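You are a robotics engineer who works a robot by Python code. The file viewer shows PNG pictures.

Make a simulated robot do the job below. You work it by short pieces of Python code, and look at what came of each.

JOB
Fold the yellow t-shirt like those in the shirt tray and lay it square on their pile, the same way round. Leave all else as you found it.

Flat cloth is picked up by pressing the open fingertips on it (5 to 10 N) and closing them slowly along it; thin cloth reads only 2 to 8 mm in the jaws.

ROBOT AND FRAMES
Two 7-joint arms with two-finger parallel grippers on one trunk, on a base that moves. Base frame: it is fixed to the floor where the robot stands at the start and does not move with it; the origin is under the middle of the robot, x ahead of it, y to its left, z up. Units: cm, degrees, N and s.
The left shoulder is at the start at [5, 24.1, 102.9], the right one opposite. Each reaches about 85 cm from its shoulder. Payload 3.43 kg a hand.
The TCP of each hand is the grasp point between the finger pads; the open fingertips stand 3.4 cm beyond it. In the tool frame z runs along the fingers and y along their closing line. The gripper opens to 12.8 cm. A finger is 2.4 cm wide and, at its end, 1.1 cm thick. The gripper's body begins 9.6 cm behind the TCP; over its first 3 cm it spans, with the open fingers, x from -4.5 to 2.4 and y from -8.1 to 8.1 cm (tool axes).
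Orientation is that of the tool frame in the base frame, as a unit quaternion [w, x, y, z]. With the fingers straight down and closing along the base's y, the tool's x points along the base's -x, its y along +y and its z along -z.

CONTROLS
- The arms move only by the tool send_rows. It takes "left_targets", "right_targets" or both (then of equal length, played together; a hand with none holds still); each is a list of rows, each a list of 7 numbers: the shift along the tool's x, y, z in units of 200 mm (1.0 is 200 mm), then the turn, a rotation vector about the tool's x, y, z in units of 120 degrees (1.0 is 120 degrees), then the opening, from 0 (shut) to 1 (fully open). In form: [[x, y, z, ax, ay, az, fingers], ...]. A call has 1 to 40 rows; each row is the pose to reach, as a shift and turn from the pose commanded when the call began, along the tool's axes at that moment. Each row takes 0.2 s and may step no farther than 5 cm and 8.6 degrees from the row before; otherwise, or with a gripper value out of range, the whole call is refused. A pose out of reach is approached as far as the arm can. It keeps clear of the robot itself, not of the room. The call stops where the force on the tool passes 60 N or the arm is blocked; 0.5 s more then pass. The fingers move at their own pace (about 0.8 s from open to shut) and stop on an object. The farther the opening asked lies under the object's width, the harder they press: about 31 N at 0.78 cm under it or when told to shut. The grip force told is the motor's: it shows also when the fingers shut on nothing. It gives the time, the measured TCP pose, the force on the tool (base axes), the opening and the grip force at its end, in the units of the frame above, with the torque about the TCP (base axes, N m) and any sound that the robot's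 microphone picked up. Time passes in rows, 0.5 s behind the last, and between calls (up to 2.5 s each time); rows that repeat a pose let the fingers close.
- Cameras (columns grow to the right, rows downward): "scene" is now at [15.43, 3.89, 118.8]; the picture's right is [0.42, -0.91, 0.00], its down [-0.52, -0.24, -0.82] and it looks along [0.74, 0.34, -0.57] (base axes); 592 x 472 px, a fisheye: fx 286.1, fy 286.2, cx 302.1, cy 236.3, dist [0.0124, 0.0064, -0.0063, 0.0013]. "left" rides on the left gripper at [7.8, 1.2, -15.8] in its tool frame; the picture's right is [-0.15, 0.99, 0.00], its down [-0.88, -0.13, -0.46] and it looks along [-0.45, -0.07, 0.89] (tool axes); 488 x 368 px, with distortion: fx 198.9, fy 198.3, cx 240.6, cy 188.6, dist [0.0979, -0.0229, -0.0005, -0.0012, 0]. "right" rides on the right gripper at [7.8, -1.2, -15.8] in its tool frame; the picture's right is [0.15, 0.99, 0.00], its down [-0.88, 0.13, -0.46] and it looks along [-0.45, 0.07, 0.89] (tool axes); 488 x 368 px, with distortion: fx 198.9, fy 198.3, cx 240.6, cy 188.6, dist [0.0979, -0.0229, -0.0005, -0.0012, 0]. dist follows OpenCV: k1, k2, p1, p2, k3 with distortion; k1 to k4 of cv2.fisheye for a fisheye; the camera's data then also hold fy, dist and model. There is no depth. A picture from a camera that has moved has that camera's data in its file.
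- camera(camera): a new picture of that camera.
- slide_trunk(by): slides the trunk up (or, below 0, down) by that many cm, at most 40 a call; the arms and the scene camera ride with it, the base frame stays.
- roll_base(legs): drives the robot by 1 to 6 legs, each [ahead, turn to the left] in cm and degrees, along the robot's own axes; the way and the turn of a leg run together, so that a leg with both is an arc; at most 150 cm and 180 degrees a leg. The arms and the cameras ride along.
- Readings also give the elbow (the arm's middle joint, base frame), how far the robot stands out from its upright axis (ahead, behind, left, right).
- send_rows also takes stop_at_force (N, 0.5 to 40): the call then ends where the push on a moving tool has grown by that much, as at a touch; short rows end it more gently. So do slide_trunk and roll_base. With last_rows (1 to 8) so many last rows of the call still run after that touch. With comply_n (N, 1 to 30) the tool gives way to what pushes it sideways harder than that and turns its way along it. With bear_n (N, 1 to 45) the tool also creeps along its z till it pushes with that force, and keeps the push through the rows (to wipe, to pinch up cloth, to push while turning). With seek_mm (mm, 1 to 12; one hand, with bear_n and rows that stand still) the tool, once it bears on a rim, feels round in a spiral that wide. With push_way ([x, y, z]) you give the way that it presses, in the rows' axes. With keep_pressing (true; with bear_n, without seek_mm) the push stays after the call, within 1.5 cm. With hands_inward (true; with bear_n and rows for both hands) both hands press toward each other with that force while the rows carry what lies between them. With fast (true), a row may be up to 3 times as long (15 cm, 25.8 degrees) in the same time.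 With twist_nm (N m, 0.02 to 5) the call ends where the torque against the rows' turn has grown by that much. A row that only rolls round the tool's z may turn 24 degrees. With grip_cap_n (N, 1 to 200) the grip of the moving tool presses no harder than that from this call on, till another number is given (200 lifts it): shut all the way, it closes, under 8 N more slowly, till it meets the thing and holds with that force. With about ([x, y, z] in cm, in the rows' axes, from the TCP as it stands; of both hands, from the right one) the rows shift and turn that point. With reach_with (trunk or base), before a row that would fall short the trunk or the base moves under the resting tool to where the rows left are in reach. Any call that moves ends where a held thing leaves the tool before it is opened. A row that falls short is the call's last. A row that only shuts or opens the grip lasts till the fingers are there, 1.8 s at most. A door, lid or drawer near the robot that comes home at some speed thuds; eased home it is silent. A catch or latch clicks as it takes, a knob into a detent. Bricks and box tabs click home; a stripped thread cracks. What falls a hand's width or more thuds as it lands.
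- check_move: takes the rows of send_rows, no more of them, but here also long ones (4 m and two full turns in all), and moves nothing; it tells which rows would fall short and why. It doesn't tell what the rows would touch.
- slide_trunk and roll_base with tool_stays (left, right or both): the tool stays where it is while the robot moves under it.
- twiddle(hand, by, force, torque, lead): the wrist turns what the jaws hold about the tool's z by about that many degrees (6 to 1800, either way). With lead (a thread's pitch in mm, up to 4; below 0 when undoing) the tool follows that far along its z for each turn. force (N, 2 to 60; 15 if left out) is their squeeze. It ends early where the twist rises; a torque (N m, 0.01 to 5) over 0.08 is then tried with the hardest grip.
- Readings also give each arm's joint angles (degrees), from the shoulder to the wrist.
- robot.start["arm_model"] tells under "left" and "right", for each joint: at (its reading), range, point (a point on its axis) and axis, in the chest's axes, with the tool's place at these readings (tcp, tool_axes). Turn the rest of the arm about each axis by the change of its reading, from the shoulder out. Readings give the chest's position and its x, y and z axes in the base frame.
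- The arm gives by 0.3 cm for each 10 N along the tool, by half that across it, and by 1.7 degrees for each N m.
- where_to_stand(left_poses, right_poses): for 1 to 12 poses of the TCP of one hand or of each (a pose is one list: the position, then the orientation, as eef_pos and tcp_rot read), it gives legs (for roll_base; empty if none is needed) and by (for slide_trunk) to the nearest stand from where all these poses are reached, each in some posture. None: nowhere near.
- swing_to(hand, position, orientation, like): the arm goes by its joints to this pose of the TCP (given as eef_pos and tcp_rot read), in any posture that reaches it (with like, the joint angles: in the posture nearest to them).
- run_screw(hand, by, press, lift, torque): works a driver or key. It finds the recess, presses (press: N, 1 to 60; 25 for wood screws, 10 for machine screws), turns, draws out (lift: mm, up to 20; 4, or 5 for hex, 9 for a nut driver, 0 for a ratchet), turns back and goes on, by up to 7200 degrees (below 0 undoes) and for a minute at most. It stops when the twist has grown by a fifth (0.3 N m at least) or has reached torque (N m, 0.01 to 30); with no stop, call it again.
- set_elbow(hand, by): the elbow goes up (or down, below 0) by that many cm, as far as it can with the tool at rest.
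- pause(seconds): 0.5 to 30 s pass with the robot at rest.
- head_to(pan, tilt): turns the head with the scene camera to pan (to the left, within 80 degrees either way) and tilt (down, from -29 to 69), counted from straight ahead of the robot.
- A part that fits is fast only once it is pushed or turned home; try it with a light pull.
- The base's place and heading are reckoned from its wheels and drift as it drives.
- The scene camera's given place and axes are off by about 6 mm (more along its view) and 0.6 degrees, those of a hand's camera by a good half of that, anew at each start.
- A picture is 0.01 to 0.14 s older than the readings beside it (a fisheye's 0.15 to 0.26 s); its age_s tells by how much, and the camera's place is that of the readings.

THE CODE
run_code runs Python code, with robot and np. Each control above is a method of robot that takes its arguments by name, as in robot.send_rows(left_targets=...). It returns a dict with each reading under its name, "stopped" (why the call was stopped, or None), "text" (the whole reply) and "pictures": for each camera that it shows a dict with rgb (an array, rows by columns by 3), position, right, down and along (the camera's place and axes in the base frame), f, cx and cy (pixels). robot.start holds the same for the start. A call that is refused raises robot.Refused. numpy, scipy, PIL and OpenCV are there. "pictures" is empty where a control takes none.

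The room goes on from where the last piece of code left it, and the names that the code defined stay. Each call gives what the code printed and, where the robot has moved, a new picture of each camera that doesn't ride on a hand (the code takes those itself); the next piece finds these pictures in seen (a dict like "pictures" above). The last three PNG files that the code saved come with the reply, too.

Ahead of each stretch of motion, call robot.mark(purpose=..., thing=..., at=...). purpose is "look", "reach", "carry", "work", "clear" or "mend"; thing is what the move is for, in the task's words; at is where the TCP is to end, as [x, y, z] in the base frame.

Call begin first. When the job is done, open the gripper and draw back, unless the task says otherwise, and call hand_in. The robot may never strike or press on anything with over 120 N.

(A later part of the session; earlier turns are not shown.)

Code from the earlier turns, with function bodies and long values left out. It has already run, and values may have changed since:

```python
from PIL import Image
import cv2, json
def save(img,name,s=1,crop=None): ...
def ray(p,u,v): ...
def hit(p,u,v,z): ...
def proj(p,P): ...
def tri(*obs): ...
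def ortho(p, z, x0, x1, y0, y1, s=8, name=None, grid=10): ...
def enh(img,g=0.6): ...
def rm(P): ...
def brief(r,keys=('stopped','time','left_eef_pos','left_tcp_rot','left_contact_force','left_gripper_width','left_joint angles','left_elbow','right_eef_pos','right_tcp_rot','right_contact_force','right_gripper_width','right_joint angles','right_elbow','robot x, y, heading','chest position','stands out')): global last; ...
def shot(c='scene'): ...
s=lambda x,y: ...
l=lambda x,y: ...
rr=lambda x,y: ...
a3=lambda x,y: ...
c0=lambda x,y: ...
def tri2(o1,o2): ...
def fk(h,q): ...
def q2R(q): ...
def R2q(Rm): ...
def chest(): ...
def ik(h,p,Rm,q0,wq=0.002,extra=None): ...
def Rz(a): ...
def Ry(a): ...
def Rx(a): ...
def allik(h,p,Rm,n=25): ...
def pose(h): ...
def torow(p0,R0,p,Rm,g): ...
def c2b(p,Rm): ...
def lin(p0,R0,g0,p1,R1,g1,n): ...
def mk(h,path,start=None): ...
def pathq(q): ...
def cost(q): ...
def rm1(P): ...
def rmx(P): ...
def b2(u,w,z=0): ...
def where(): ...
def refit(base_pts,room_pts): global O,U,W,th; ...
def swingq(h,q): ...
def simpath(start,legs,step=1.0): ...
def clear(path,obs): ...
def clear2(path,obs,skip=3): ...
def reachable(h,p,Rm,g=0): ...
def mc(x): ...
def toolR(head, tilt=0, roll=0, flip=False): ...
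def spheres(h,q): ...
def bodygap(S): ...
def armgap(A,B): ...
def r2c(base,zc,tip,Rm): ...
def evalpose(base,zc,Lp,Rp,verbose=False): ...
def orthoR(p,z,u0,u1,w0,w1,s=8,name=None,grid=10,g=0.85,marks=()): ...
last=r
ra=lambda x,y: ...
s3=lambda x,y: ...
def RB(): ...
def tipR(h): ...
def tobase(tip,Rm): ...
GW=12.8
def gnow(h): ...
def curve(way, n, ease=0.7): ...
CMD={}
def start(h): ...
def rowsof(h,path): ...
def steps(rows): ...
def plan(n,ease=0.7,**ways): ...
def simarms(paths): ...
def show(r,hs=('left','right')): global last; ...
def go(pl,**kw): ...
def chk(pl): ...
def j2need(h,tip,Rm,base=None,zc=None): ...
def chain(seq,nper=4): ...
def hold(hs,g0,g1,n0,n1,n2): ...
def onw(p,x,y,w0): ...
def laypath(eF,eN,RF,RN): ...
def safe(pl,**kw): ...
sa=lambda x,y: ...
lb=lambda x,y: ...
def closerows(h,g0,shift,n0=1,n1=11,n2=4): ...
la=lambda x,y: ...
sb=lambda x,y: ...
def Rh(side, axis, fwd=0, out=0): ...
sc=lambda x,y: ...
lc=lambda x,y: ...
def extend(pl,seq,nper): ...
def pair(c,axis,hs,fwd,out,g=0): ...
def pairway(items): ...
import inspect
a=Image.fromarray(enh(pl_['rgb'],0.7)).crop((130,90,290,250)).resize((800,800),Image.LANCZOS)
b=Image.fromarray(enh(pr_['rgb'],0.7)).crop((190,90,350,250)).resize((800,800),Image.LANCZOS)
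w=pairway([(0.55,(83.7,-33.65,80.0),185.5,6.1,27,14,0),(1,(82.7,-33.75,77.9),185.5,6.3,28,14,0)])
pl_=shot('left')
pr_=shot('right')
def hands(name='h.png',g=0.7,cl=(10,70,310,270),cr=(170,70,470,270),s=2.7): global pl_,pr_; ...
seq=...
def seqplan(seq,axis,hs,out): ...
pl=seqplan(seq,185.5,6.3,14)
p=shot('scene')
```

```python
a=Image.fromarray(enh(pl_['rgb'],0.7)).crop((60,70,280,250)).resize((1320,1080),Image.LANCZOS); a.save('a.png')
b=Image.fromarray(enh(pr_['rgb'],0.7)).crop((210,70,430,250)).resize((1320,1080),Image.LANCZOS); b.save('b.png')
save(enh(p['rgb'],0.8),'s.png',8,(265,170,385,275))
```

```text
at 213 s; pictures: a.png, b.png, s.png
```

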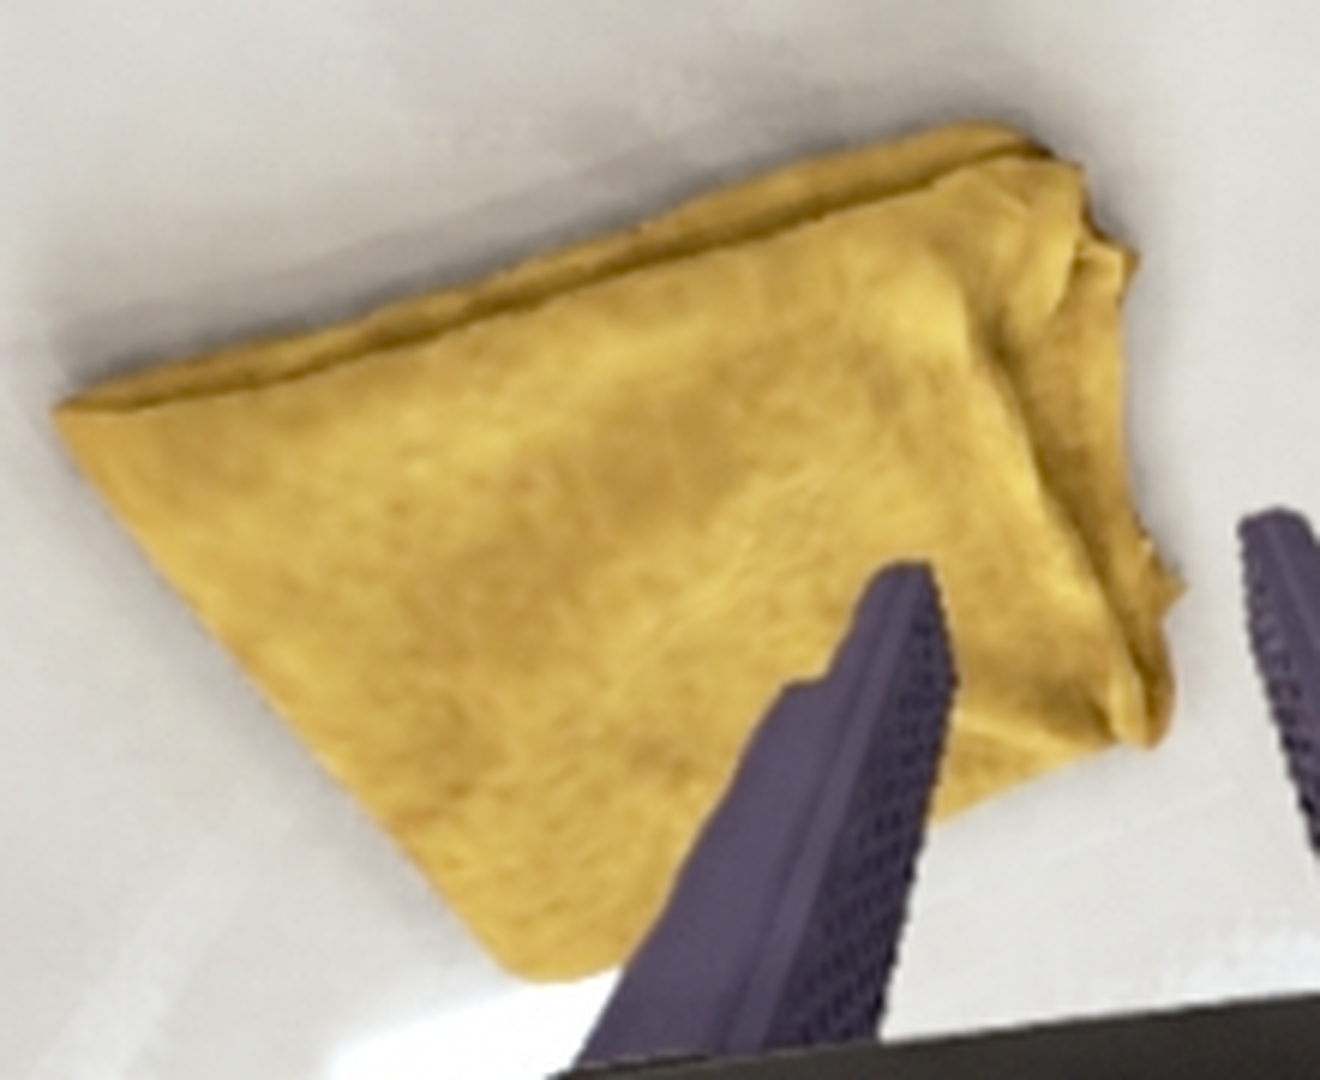

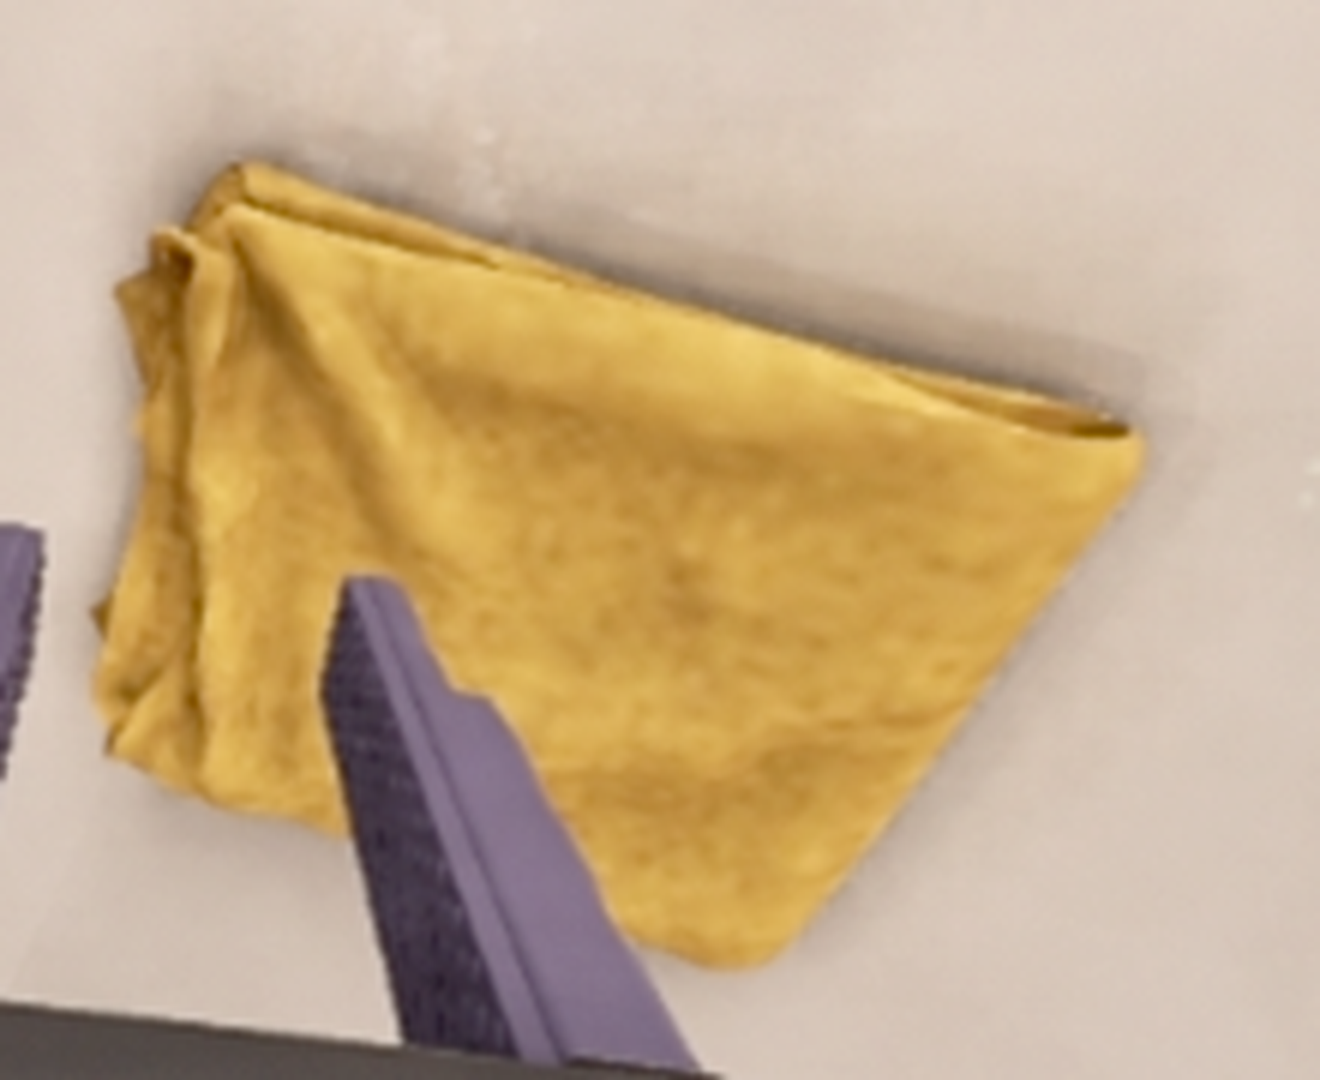

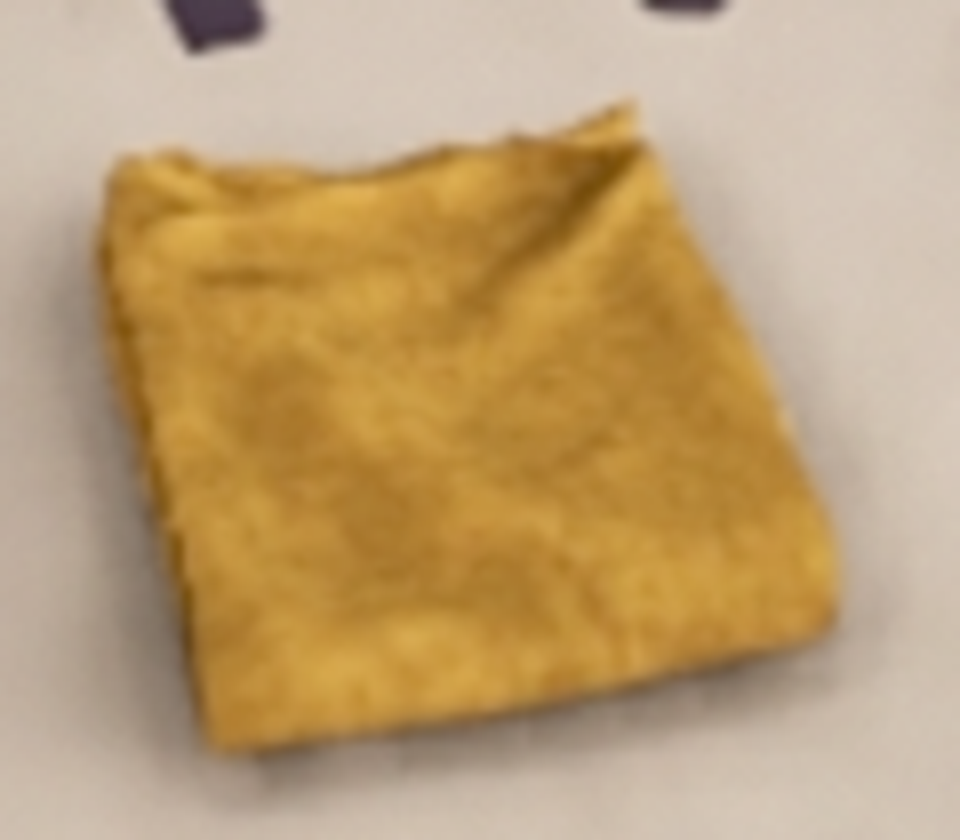

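```python
A=lambda x,y:(pl_,60+x/6-0.42,70+y/6-0.42)
B=lambda x,y:(pr_,210+x/6-0.42,70+y/6-0.42)
S=lambda x,y:(p,265+x/8-0.44,170+y/8-0.44)
def T(name,*obs):
    X,e=tri(*obs); print(name,rm1(X),e)
T('fold left',A(55,412),B(760,965),S(215,752))
T('fold right',A(520,978),B(1140,440),S(832,628))
T('hem L corner',A(1080,168),B(108,752),S(122,157))
T('hem R corner',A(1152,745),B(158,232),S(633,100))
T('hem R top layer',A(1115,738),B(232,208),S(645,150))
T('collar L',A(1138,252),B(92,612))
T('collar R',A(1186,583),B(115,290))
for nm,o in (('shoulder L',A(1010,128)),('shoulder R',B(243,163))):
    print(nm,[rm1(hit(*o,z)) for z in (75.5,76.5)])
orthoR(pl_,77,70,108,-50,-16,24,'a.png',5)
orthoR(pr_,77,70,108,-50,-16,24,'b.png',5)
print(last['text'])
```

```text
fold left [101.7 -41.4  75.7] [0.08, 0.49, 0.43]
fold right [ 99.1 -23.1  76.7] [0.37, 0.33, 0.36]
hem L corner [ 79.6 -43.6  78. ] [0.21, 0.04, 0.2]
hem R corner [ 78.  -25.9  78.6] [0.46, 0.41, 0.07]
hem R top layer [ 79.  -25.4  77.1] [0.25, 0.19, 0.15]
collar L [ 77.  -40.6  75. ] [0.06, 0.06]
collar R [ 75.5 -29.4  75. ] [0.05, 0.05]
shoulder L [array([ 80.6, -44.2,  75.5]), array([ 80.9, -44.5,  76.5])]
shoulder R [array([ 78.4, -24.8,  75.5]), array([ 78.6, -24.4,  76.5])]
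time: 213.1
left_eef_pos: [101.22, 15.54, 93.19]
left_tcp_rot: [0.102, 0.87, -0.447, -0.179]
left_contact_force: [0.1, -0.1, 0.8]
left_torque: [0.06, -0.02, 0.02]
left_gripper_width: 5.0
left_finger_force: 0.0
left_joint angles: [79.9, 5.9, -66.3, 51.6, 61.8, -77.9, -42.4]
left_elbow: [139.74, 11.63, 110.19]
right_eef_pos: [92.38, 27.0, 93.24]
right_tcp_rot: [0.031, 0.408, 0.889, -0.208]
right_contact_force: [0.1, -0.4, 0.8]
right_torque: [0.01, -0.01, -0.01]
right_gripper_width: 5.01
right_finger_force: 0.1
right_joint angles: [84.9, 15.9, -76.2, 45.4, -95.5, 72.0, 106.4]
right_elbow: [112.58, 60.83, 112.19]
left joints allow a turn about the tool's z of: [130.0, -230.0]
right joints allow a turn about the tool's z of: [60.0, -270.0]
trunk travel left (down, up): [-31.6, 8.5]
robot x, y, heading: [158.58, 51.4, -150.5]
stands out: [74.1, 28.0, 32.8, 37.5]
chest position: [158.45, 51.41, 114.53]
chest axes: [[-0.8702, -0.4926, 0.0], [0.4926, -0.8702, 0.0001], [-0.0001, 0.0, 1.0]]
head pan, tilt: [0.0, 49.9]
stops so far: 1
at 213 s; pictures: a.png, b.png
```

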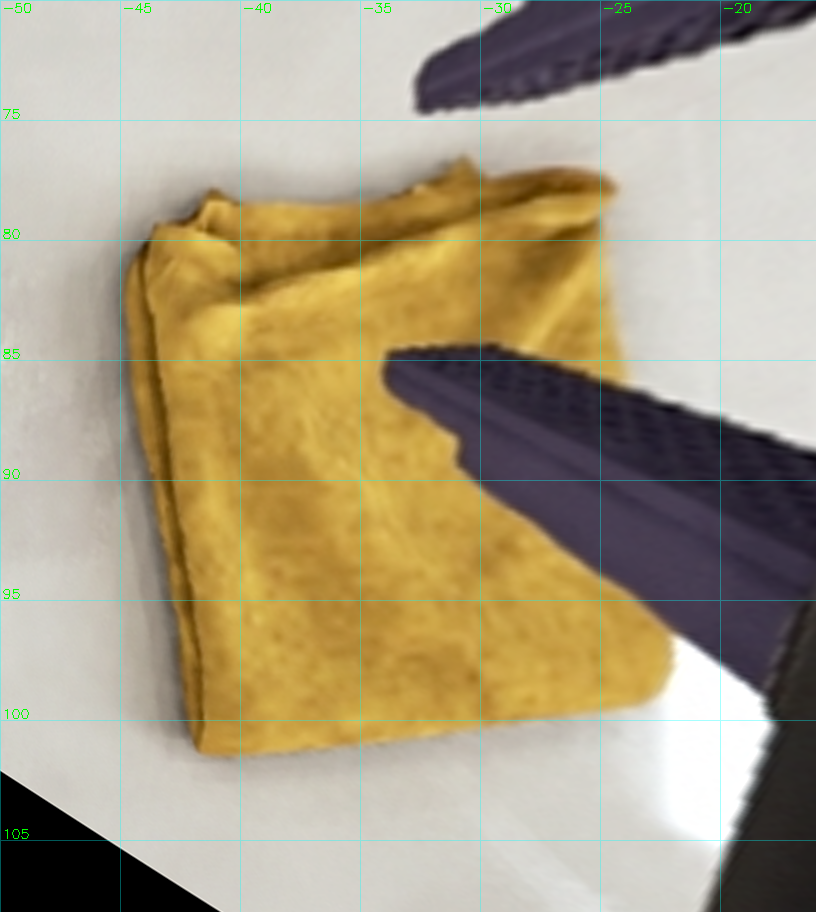

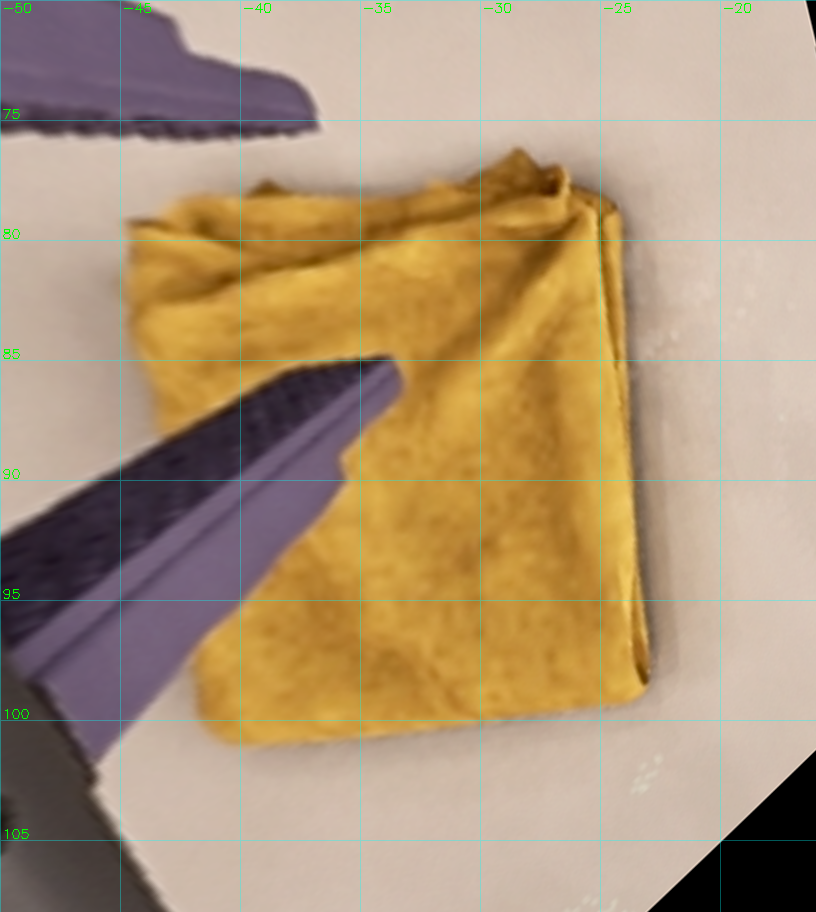

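```python
def dirv(a): a=np.radians(a); return np.array([np.cos(a),np.sin(a),0])
inL=np.array([84.0,-40.4,75.5]); inR=np.array([82.6,-27.5,75.5])
for psi,lean in ((35,22),(40,22),(40,26)):
  for base in ((148,-41.2,176.8),(146.5,-41.1,176.8),(145,-41,176.8)):
    aL,aR=188+psi,188-psi
    print(psi,lean,base,j2need('left',inL+3.5*dirv(aL),Rh('left',aL,-5,lean),base),j2need('right',inR+3.5*dirv(aR),Rh('right',aR,-5,lean),base))
for hd in (195,200,205,212):
    base=(151.5,-41,hd)
    print('heading',hd)
    for nm,c,ps,f,o in (('touch',(98,-82.5,97),0,8,35),('mid',(106,-82.5,89),12,28,28),('end',(113.3,-82.3,80.5),25,48,20),('out',(119,-82,84),25,50,20)):
        c=np.array(c,float); rt=dirv(92.5)
        print('  ',nm,j2need('left',c-6.5*rt,Rh('left',182.5-ps,f,o),base),j2need('right',c+6.5*rt,Rh('right',182.5+ps,f,o),base))
orthoR(p,78.8,85,132,-105,-62,18,'o.png',5)
save(enh(p['rgb'],0.8),'s.png',7,(55,225,190,365))
```

```text
35 22 (148, -41.2, 176.8) (np.float64(58.2), np.float64(7.3)) (np.float64(63.8), None)
35 22 (146.5, -41.1, 176.8) (np.float64(56.8), np.float64(11.0)) (np.float64(62.3), None)
35 22 (145, -41, 176.8) (np.float64(55.4), np.float64(14.0)) (np.float64(60.9), np.float64(2.7))
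40 22 (148, -41.2, 176.8) (np.float64(57.4), np.float64(9.2)) (np.float64(62.8), None)
40 22 (146.5, -41.1, 176.8) (np.float64(56.0), np.float64(12.5)) (np.float64(61.4), None)
40 22 (145, -41, 176.8) (np.float64(54.5), np.float64(15.3)) (np.float64(59.9), np.float64(8.9))
40 26 (148, -41.2, 176.8) (np.float64(56.1), np.float64(13.2)) (np.float64(62.1), None)
40 26 (146.5, -41.1, 176.8) (np.float64(54.7), np.float64(16.1)) (np.float64(60.6), np.float64(6.2))
40 26 (145, -41, 176.8) (np.float64(53.2), np.float64(18.6)) (np.float64(59.2), np.float64(13.3))
heading 195
   touch (np.float64(64.1), None) (np.float64(57.9), np.float64(-12.4))
   mid (np.float64(53.5), np.float64(58.3)) (np.float64(50.1), np.float64(-7.6))
   end (np.float64(49.6), np.float64(74.0)) (np.float64(45.9), np.float64(-8.5))
   out (np.float64(45.6), np.float64(86.4)) (np.float64(42.7), np.float64(-12.0))
heading 200
   touch (np.float64(65.9), None) (np.float64(55.9), np.float64(-2.8))
   mid (np.float64(55.2), np.float64(48.6)) (np.float64(48.2), np.float64(-0.9))
   end (np.float64(50.9), np.float64(65.7)) (np.float64(44.4), np.float64(-3.6))
   out (np.float64(46.8), np.float64(78.4)) (np.float64(41.4), np.float64(-7.9))
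heading 205
   touch (np.float64(67.9), None) (np.float64(53.8), np.float64(6.1))
   mid (np.float64(57.0), np.float64(38.2)) (np.float64(46.3), np.float64(5.7))
   end (np.float64(52.3), np.float64(57.0)) (np.float64(42.8), np.float64(1.4))
   out (np.float64(48.1), np.float64(70.0)) (np.float64(40.0), np.float64(-3.7))
heading 212
   touch (np.float64(70.7), None) (np.float64(50.8), np.float64(17.9))
   mid (np.float64(59.7), np.float64(21.3)) (np.float64(43.5), np.float64(15.2))
   end (np.float64(54.7), np.float64(44.3)) (np.float64(40.6), np.float64(8.4))
   out (np.float64(50.3), np.float64(57.9)) (np.float64(38.0), np.float64(2.2))
at 213 s; pictures: o.png, s.png
```

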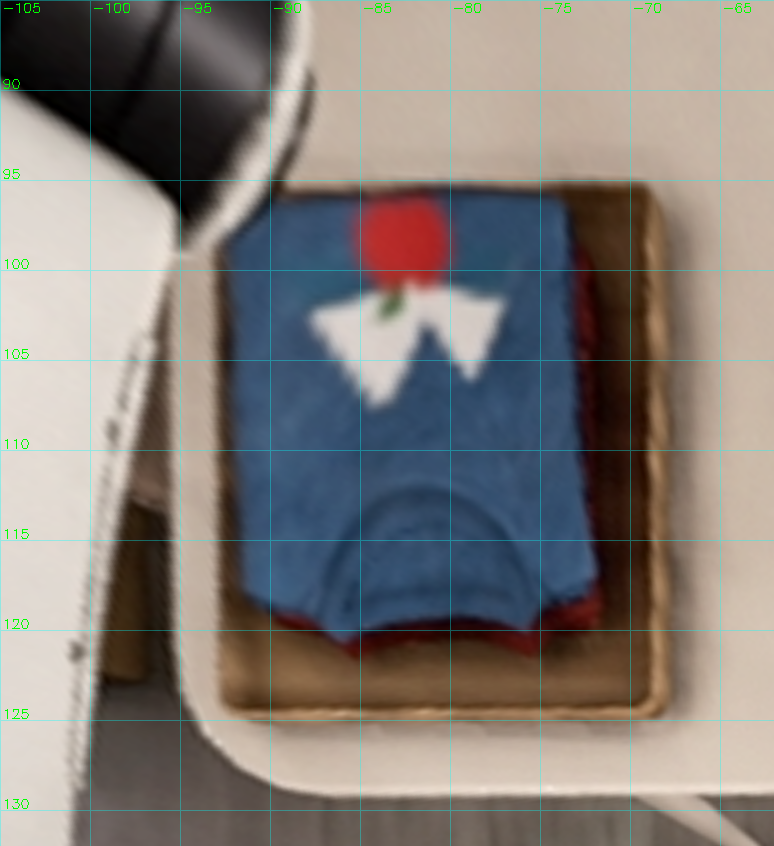

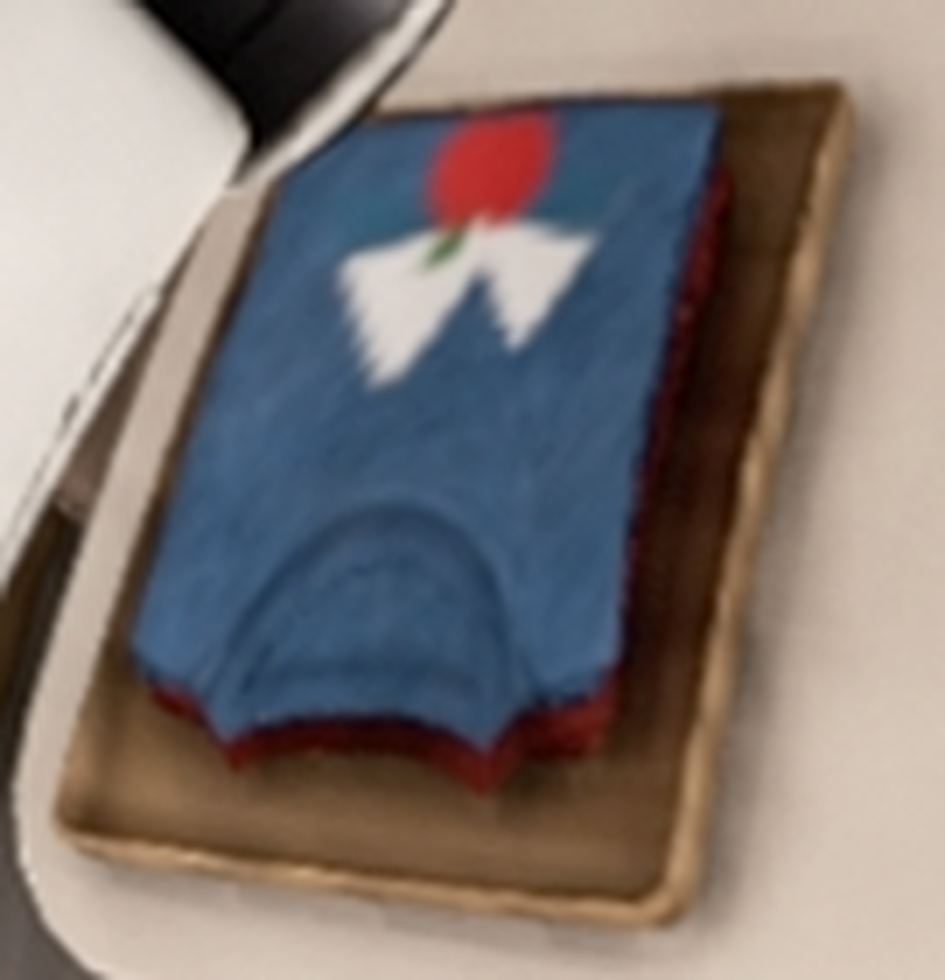

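```python
base=(147.3,-41.5,183.8)
for psi,lean in ((35,22),(38,20),(40,22)):
    aL,aR=188+psi,188-psi
    print(psi,lean,base,j2need('left',inL+3.5*dirv(aL),Rh('left',aL,-5,lean),base),j2need('right',inR+3.5*dirv(aR),Rh('right',aR,-5,lean),base))
for base in ((147.3,-41.5,190),(149.5,-41,196),(150,-41,200),(151,-41,205)):
    print(base)
    for nm,c,ps,f,o in (('hang',(99,-82.8,100),10,28,22),('touch',(98,-83,97),12,30,22),('mid',(107,-82.5,91),18,40,21),('end',(113.3,-82,80.5),25,48,20),('out',(119,-82,84),25,50,20)):
        c=np.array(c,float); rt=dirv(94)
        print('  ',nm,j2need('left',c-6.5*rt,Rh('left',184-ps,f,o),base),j2need('right',c+6.5*rt,Rh('right',184+ps,f,o),base))
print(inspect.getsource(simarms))
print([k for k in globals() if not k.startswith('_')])
```

```text
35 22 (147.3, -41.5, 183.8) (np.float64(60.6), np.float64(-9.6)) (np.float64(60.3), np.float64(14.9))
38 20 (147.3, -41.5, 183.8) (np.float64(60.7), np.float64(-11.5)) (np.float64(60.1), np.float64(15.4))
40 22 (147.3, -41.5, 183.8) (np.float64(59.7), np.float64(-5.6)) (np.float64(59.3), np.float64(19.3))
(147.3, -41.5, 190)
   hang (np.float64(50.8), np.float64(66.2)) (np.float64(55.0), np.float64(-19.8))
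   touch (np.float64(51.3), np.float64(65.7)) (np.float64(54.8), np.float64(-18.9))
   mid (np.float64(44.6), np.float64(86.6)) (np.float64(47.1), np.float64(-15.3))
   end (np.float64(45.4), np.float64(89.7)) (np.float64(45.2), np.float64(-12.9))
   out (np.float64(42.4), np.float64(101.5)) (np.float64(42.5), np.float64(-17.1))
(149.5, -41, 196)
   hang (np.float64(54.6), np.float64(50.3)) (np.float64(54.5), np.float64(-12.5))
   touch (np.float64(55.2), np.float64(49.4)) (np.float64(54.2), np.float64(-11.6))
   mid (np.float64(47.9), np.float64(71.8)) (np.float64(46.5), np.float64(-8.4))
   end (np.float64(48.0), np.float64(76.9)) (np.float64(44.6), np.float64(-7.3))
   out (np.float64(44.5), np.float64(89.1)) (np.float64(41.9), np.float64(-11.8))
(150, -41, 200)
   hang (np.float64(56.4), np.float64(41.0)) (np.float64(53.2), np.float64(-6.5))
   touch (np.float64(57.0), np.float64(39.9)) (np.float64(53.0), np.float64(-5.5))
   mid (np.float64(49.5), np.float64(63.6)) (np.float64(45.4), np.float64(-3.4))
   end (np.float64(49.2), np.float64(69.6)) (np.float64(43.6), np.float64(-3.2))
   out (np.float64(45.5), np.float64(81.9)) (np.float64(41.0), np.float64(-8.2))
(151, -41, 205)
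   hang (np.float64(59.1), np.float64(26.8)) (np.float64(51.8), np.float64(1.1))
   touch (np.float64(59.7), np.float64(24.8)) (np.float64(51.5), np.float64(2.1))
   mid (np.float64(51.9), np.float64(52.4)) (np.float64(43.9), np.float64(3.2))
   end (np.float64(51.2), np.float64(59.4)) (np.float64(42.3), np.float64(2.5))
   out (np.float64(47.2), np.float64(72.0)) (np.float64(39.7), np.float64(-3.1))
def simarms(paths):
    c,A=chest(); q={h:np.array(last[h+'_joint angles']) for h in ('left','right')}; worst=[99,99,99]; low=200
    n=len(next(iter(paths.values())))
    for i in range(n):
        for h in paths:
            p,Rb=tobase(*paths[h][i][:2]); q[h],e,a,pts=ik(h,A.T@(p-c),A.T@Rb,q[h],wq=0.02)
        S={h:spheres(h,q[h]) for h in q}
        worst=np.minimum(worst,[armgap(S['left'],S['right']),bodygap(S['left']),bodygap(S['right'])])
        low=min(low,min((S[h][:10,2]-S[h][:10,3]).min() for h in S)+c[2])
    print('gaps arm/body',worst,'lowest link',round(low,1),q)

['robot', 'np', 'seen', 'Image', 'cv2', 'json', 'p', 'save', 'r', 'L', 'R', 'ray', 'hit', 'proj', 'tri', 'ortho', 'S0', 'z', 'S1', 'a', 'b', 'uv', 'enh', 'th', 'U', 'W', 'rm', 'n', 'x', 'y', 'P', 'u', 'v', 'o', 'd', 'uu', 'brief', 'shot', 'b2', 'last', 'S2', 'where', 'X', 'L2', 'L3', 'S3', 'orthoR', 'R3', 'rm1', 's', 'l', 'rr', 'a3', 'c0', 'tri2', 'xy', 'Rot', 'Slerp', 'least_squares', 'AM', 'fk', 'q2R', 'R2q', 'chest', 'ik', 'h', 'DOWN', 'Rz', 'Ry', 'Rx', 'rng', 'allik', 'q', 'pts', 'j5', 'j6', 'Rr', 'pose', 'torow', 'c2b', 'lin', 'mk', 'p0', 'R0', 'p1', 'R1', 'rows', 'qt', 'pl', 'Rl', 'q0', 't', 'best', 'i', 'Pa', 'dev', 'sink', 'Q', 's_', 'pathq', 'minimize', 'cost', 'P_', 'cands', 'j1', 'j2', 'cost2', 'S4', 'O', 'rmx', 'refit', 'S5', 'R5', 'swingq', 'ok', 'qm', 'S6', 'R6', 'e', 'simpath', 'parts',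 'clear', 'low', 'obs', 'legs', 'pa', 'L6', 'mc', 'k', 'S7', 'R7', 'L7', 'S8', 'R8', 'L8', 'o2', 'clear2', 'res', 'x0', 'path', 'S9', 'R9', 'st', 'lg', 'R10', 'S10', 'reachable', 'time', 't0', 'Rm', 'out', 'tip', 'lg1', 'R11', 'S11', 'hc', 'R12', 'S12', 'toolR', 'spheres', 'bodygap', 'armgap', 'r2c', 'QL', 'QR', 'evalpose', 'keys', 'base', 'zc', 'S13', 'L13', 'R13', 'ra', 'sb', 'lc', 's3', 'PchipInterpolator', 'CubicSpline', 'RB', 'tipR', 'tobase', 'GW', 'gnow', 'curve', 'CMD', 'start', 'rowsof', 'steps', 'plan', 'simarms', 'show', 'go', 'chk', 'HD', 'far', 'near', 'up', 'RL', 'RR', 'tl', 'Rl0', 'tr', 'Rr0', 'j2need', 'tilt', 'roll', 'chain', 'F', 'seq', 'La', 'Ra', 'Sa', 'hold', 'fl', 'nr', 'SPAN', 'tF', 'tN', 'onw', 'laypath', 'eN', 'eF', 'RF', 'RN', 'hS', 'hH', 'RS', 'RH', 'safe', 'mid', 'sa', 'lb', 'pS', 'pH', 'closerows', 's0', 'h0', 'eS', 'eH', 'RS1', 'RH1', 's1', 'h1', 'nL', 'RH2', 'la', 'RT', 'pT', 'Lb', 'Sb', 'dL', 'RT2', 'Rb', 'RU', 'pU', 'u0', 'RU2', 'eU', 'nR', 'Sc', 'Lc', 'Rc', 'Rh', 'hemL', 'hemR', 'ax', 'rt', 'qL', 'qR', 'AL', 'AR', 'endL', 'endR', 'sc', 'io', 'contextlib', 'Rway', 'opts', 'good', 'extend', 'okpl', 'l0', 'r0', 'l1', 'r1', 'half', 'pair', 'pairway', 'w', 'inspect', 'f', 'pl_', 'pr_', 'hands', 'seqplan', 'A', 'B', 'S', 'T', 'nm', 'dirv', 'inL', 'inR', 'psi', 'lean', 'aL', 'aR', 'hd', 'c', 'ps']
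at 213 s; pictures: none, as the robot has not moved
```

```python
robot.mark(purpose='reach',thing='folded yellow t-shirt (shoulder corners)',at=b2(84,-33.7,93))
r=robot.roll_base(legs=[[6.8,5]],tool_stays='both'); CMD.clear(); show(r)
p=shot('scene'); pl_=shot('left'); pr_=shot('right')
mk_=[(101.7,-41.4),(99.1,-23.1),(79.6,-43.6),(78,-25.9)]
a=orthoR(pl_,77,70,108,-50,-16,22,None,5,marks=mk_)
b=orthoR(pr_,77,70,108,-50,-16,22,None,5,marks=mk_)
save(np.hstack([a,b]),'h.png')
```

```text
stopped None t 215.3 base (147.0, -41.3, -178.5) zc 114.59
  left tip [84.83, -40.05, 90.18] z [-0.35, 0.2, -0.91] F [0.0, 0.8, -0.2] w 5.0 grip 0.1 q [76.7, 6.8, -67.6, 69.7, 59.4, -82.6, -31.8] elb [112.4 -68.6 108.1]
  right tip [83.73, -27.29, 90.17] z [-0.31, -0.27, -0.91] F [-0.5, 0.8, 0.1] w 5.01 grip 0.1 q [81.8, 38.0, -76.6, 80.9, -98.5, 73.0, 125.2] elb [115.1  -0.8 111.2]
at 215 s; pictures: scene, h.png
```

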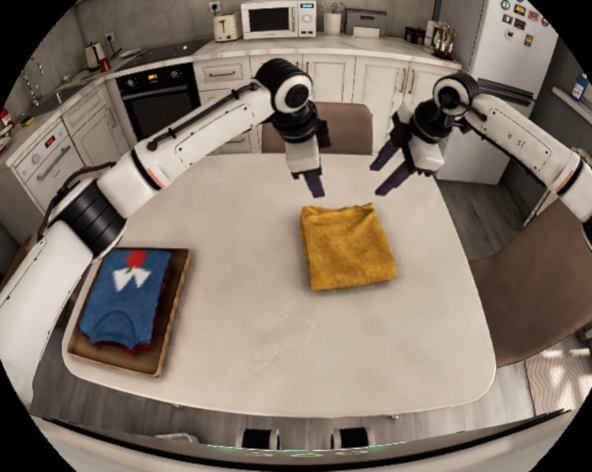

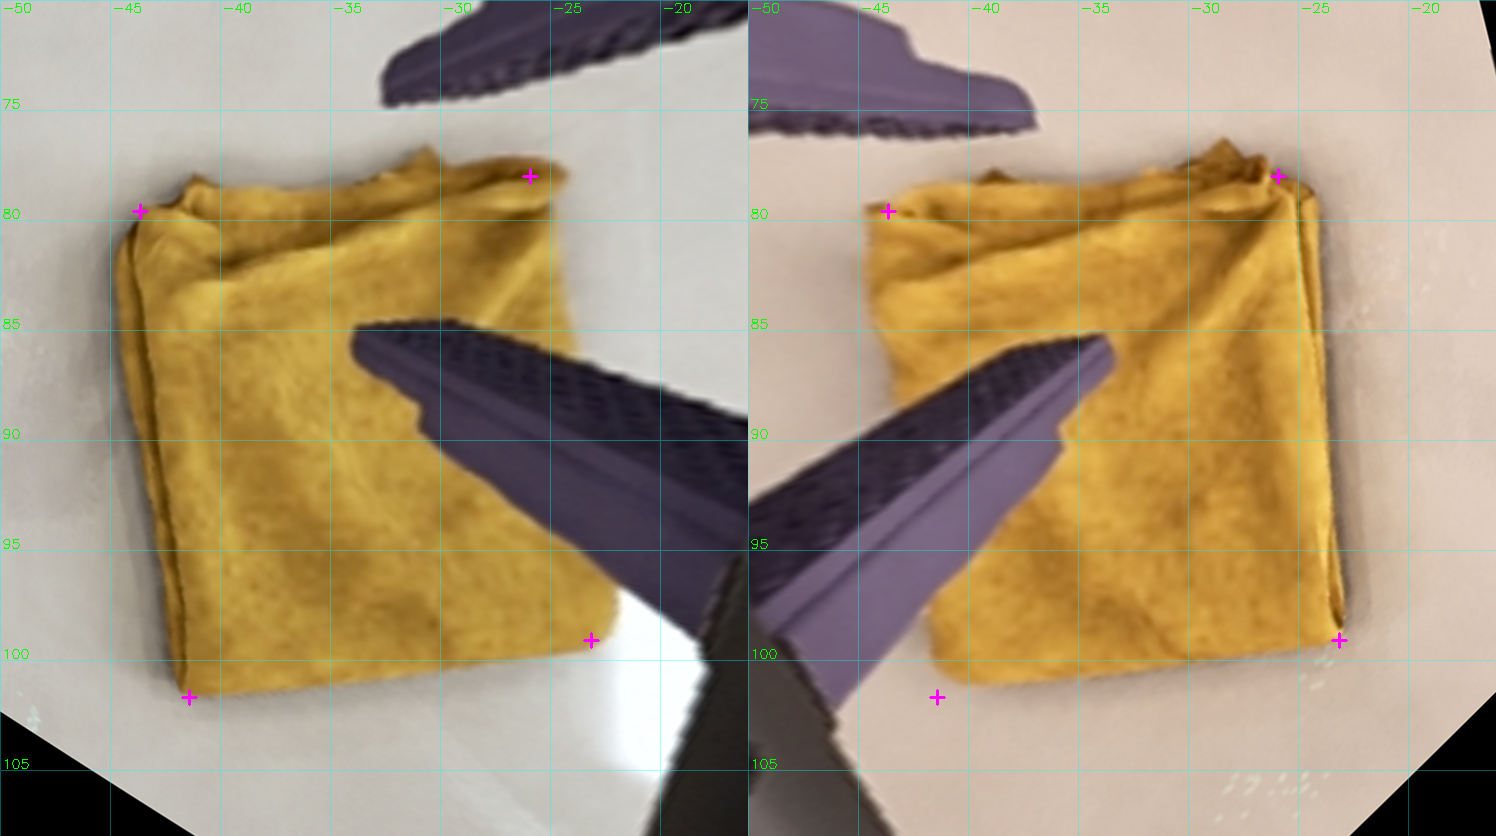

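```python
aL,aR=228,148; LEAN=23
inL=np.array([83.9,-40.0,0]); inR=np.array([82.8,-27.6,0]); Z=lambda z:np.array([0,0,z])
RgL=Rh('left',aL,-5,LEAN); RgR=Rh('right',aR,-5,LEAN)
cL=inL+3.5*dirv(aL); cR=inR+3.5*dirv(aR); print(cL,cR)
preL=cL+Z(75.9)-RgL[:,2]*3.3; preR=cR+Z(75.9)-RgR[:,2]*3.3
pl=plan(9,left=[(0.65,preL+Z(3.5)+[0.6,0,0],Rh('left',222,-1,22),7),(1,preL,RgL,7)],right=[(0.65,preR+Z(3.5)+[0.6,0,0],Rh('right',154,-1,22),7),(1,preR,RgR,7)])
chk(pl)
hs=np.linalg.norm(inL-inR)/2; cc=(inL+inR)/2; print(hs,cc)
def pp(c,ax,ps,f,o,hs=hs):
    c=np.array(c,float); rt=dirv(ax-90)
    return (c-hs*rt,Rh('left',ax-ps,f,o)),(c+hs*rt,Rh('right',ax+ps,f,o))
seq=[('down',(cL+Z(75.9),RgL),(cR+Z(75.9),RgR)),('shut',(inL+Z(75.8),RgL),(inR+Z(75.8),RgR)),('lift',*pp(cc+[1.5,0.2,81],186,-30,0,26)),('lift2',*pp(cc+[7,1,89],186,-12,10,30)),('hang',*pp(cc+[16,1,98],186,8,24,26))]
print(extend(pl,seq,4))
for n_,l_,r_ in seq: print(n_,j2need('left',*l_),j2need('right',*r_))
```

```text
[ 81.6 -42.6   0. ] [ 79.8 -25.7   0. ]
left max step (np.float64(2.0), np.float64(9.5))
right max step (np.float64(2.0), np.float64(8.6))
every row is in reach
6.224347355345779 [ 83.3 -33.8   0. ]
every row is in reach
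down (np.float64(58.2), np.float64(1.9)) (np.float64(59.5), np.float64(16.3))
shut (np.float64(56.8), np.float64(2.7)) (np.float64(56.6), np.float64(23.1))
lift (np.float64(53.5), np.float64(9.3)) (np.float64(53.2), np.float64(31.3))
lift2 (np.float64(46.2), np.float64(19.8)) (np.float64(46.4), np.float64(45.9))
hang (np.float64(36.6), np.float64(27.4)) (np.float64(36.7), np.float64(60.6))
at 215 s; pictures: scene
```

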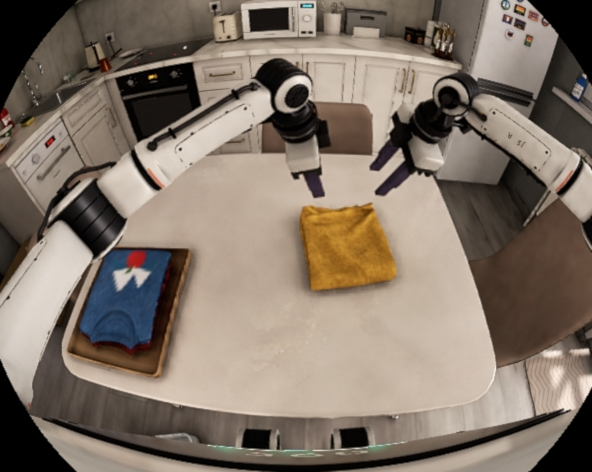

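```python
robot.mark(purpose='reach',thing='folded yellow t-shirt (shoulder corners)',at=b2(81.6,-42.6,79))
pl=plan(11,left=[(0.7,preL+Z(3.0)+[0.5,0,0],Rh('left',220,-1,22),7),(1,preL,RgL,7)],right=[(0.7,preR+Z(3.0)+[0.5,0,0],Rh('right',156,-1,22),7),(1,preR,RgR,7)])
r=safe(pl)
p=shot('scene'); pl_=shot('left'); pr_=shot('right')
def overlay(pc,pts,g=0.7):
    im=enh(pc['rgb'],g).copy(); im=cv2.resize(im,None,fx=3,fy=3,interpolation=cv2.INTER_CUBIC)
    for poly,col in pts:
        uv=np.array([proj(pc,np.array(b2(*q))) for q in poly])*3+1
        cv2.polylines(im,[uv.astype(np.int32)],True,col,1)
    return im
def fingerfoot(c,Rm,g):
    out=[]
    for s in (1,-1):
        out.append(([c+Rm[:,0]*a+Rm[:,1]*s*b for a,b in ((1.2,g/2),(-1.2,g/2),(-1.2,g/2+1.1),(1.2,g/2+1.1))],(255,0,255)))
    return out
a=overlay(pl_,fingerfoot(cL+Z(75.9),RgL,7)); b=overlay(pr_,fingerfoot(cR+Z(75.9),RgR,7))
save(np.hstack([a[200:900,330:1130],b[200:900,330:1130]]),'h.png')
```

```text
left max step (np.float64(1.6), np.float64(6.8))
right max step (np.float64(1.6), np.float64(6.2))
stopped None t 218.0 base (147.0, -41.4, -178.5) zc 114.59
  left tip [82.19, -43.74, 79.04] z [-0.24, 0.32, -0.92] F [-0.6, -0.2, 0.3] w 6.91 grip 0.0 q [65.0, 6.3, -58.5, 52.2, 60.3, -72.7, -6.4] elb [113.9 -68.3 102.4]
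  right tip [80.39, -24.57, 78.94] z [-0.14, -0.38, -0.91] F [-0.9, 0.2, 0.0] w 6.92 grip 0.1 q [72.7, 26.6, -73.4, 45.5, -87.7, 70.6, 138.4] elb [112.9  -6.1 106.7]
>> ["left joints allow a turn about the tool's z of: [170.0, -200.0]", "right joints allow a turn about the tool's z of: [30.0, -310.0]"]
at 218 s; pictures: scene, h.png
```

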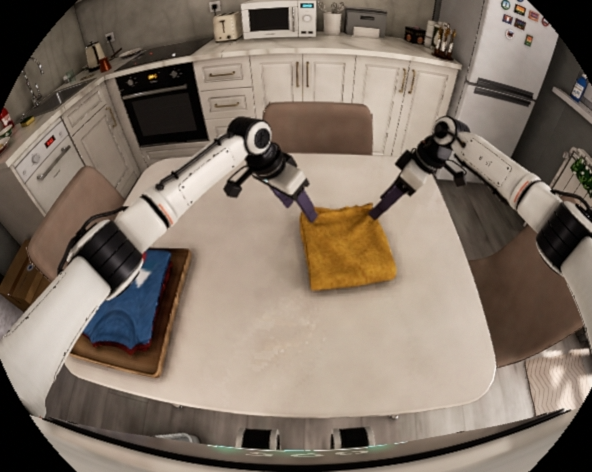

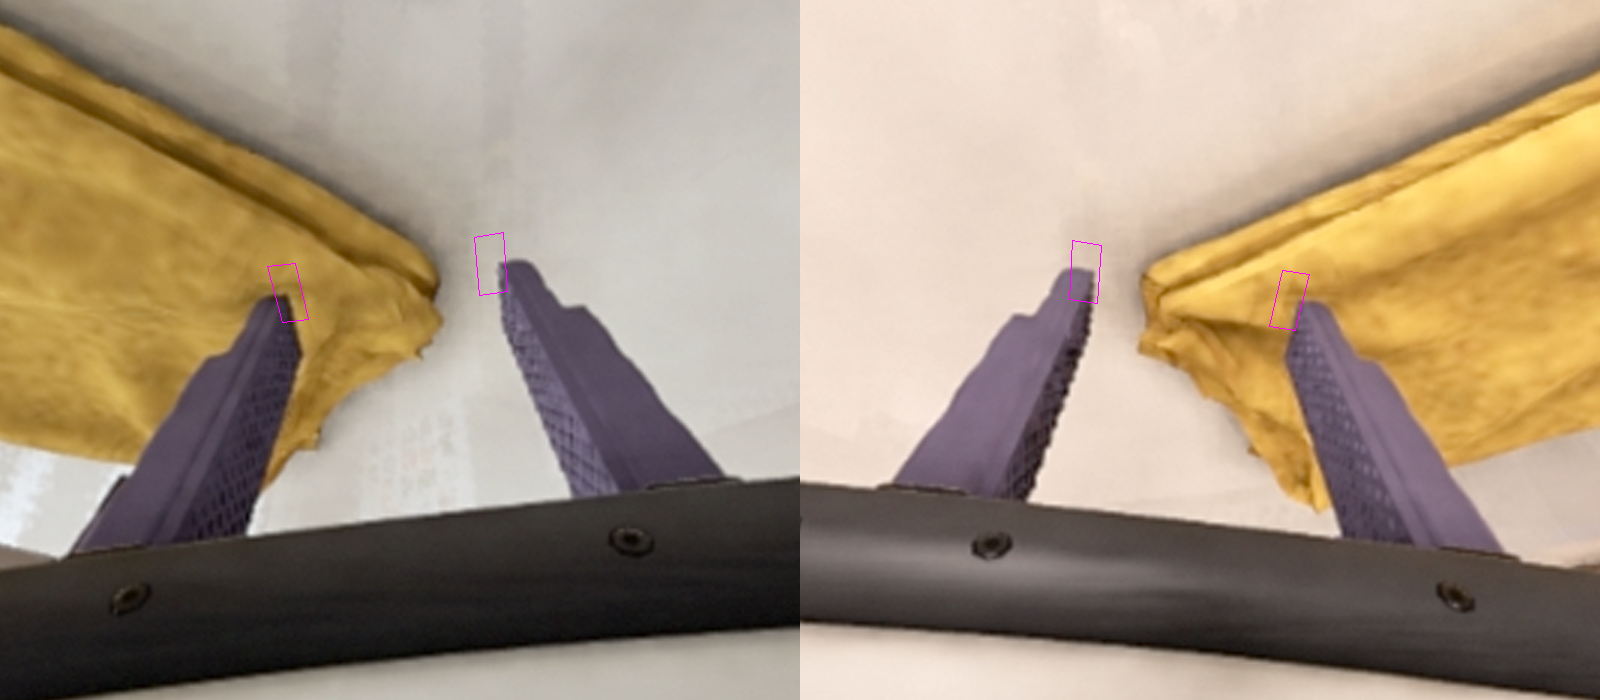

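```python
pl=plan(4,left=[7,(1,cL+Z(75.75),RgL,7)],right=[7,(1,cR+Z(75.75),RgR,7)])
r=safe(pl)
hands(cl=(110,66,376,300),cr=(110,66,376,300),s=3)
```

```text
left max step (np.float64(1.1), np.float64(0.0))
right max step (np.float64(1.1), np.float64(0.0))
stopped None t 219.4 base (147.0, -41.4, -178.5) zc 114.48
  left tip [81.54, -42.54, 75.87] z [-0.24, 0.32, -0.92] F [0.8, -0.5, 3.5] w 6.91 grip 0.2 q [64.3, 1.7, -58.6, 43.0, 59.9, -68.1, -10.6] elb [114.  -65.6 101.9]
  right tip [80.06, -25.82, 75.94] z [-0.14, -0.38, -0.91] F [0.1, 0.4, 4.4] w 6.93 grip 0.1 q [70.9, 21.8, -73.5, 38.1, -87.6, 68.1, 134.6] elb [112.5  -8.7 105.5]
>> ["left joints allow a turn about the tool's z of: [160.0, -190.0]", "right joints allow a turn about the tool's z of: [30.0, -300.0]"]
at 220 s; pictures: scene, h.png
```

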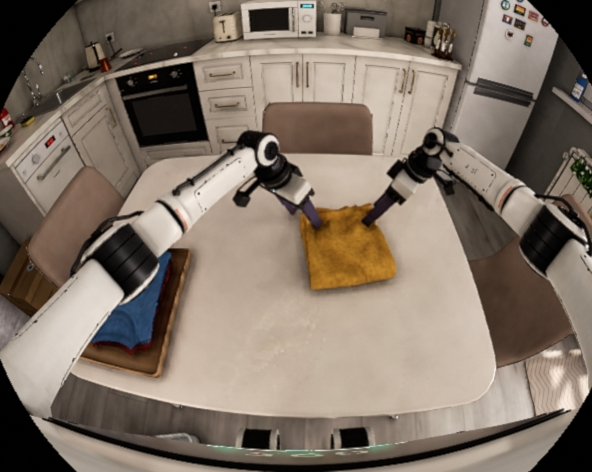

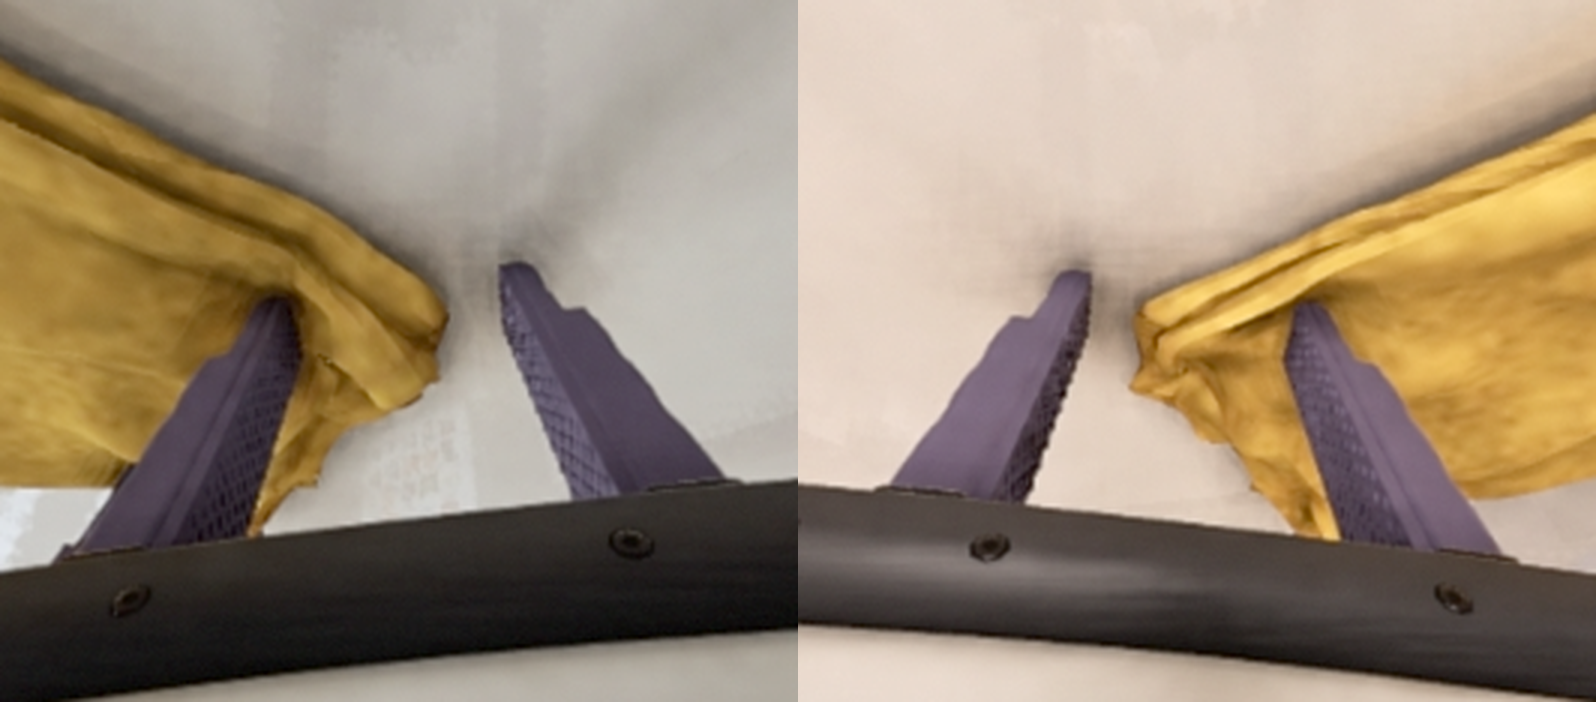

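```python
for h in ('left','right'):
    F_=np.array(last[h+'_contact_force']); T_=np.array(last[h+'_torque']); p_,R_=pose(h)
    print(h,'tool torque',(R_.T@T_).round(2),'tool force',(R_.T@F_).round(1), 'y dir',(RB().T@R_[:,1]).round(2))
def closerows2(h,g0,shift,n0=2,n1=11,n2=4):
    p,R0=pose(h); d=R0.T@(RB()@np.asarray(shift,float))/20
    ts=[0]*n0+list(np.linspace(0,1,n1+1)[1:])+[1]*n2
    ts2=[0]+ts[:-1]
    return [[float(d[0]*s),float(d[1]*s),float(d[2]*s),0,0,0,float(g0*(1-t)/GW)] for t,s in zip(ts,ts2)]
robot.mark(purpose='reach',thing='folded yellow t-shirt (pinch the shoulder corners)',at=b2(84.5,-40.8,79))
r=robot.send_rows(left_targets=closerows2('left',7,-3.1*dirv(aL)),right_targets=closerows2('right',7,-3.1*dirv(aR)),bear_n=8); CMD.clear(); show(r)
hands(cl=(110,66,376,300),cr=(110,66,376,300),s=3)
p=shot('scene'); save(enh(p['rgb'],0.8),'s.png',6,(270,175,420,300))
```

```text
left tool torque [ 0.1  0.  -0. ] tool force [-0.5 -0.4 -3.5] y dir [-0.7 -0.7 -0.1]
right tool torque [-0.2  0.  -0. ] tool force [-1.4  0.3 -4.2] y dir [ 0.8 -0.5  0.1]
stopped None t 223.3 base (147.0, -41.4, -178.5) zc 114.47
  left tip [83.23, -40.08, 75.99] z [-0.25, 0.32, -0.91] F [-1.9, -1.6, 7.7] w 0.86 grip 6.3 q [62.3, 2.1, -59.7, 49.8, 57.2, -68.7, -4.7] elb [114.8 -65.9 101. ]
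  right tip [82.38, -27.6, 76.09] z [-0.15, -0.38, -0.91] F [-1.3, 0.1, 8.7] w 0.85 grip 15.5 q [69.2, 27.2, -75.0, 52.7, -90.1, 65.9, 144.5] elb [113.7  -6.1 105.1]
>> ['left_mean force: [-0.53, -2.21, 8.14]', 'right_mean force: [-2.22, -0.81, 8.57]', "left joints allow a turn about the tool's z of: [170.0, -190.0]", "right joints allow a turn about the tool's z of: [20.0, -310.0]"]
at 223 s; pictures: scene, h.png, s.png
```

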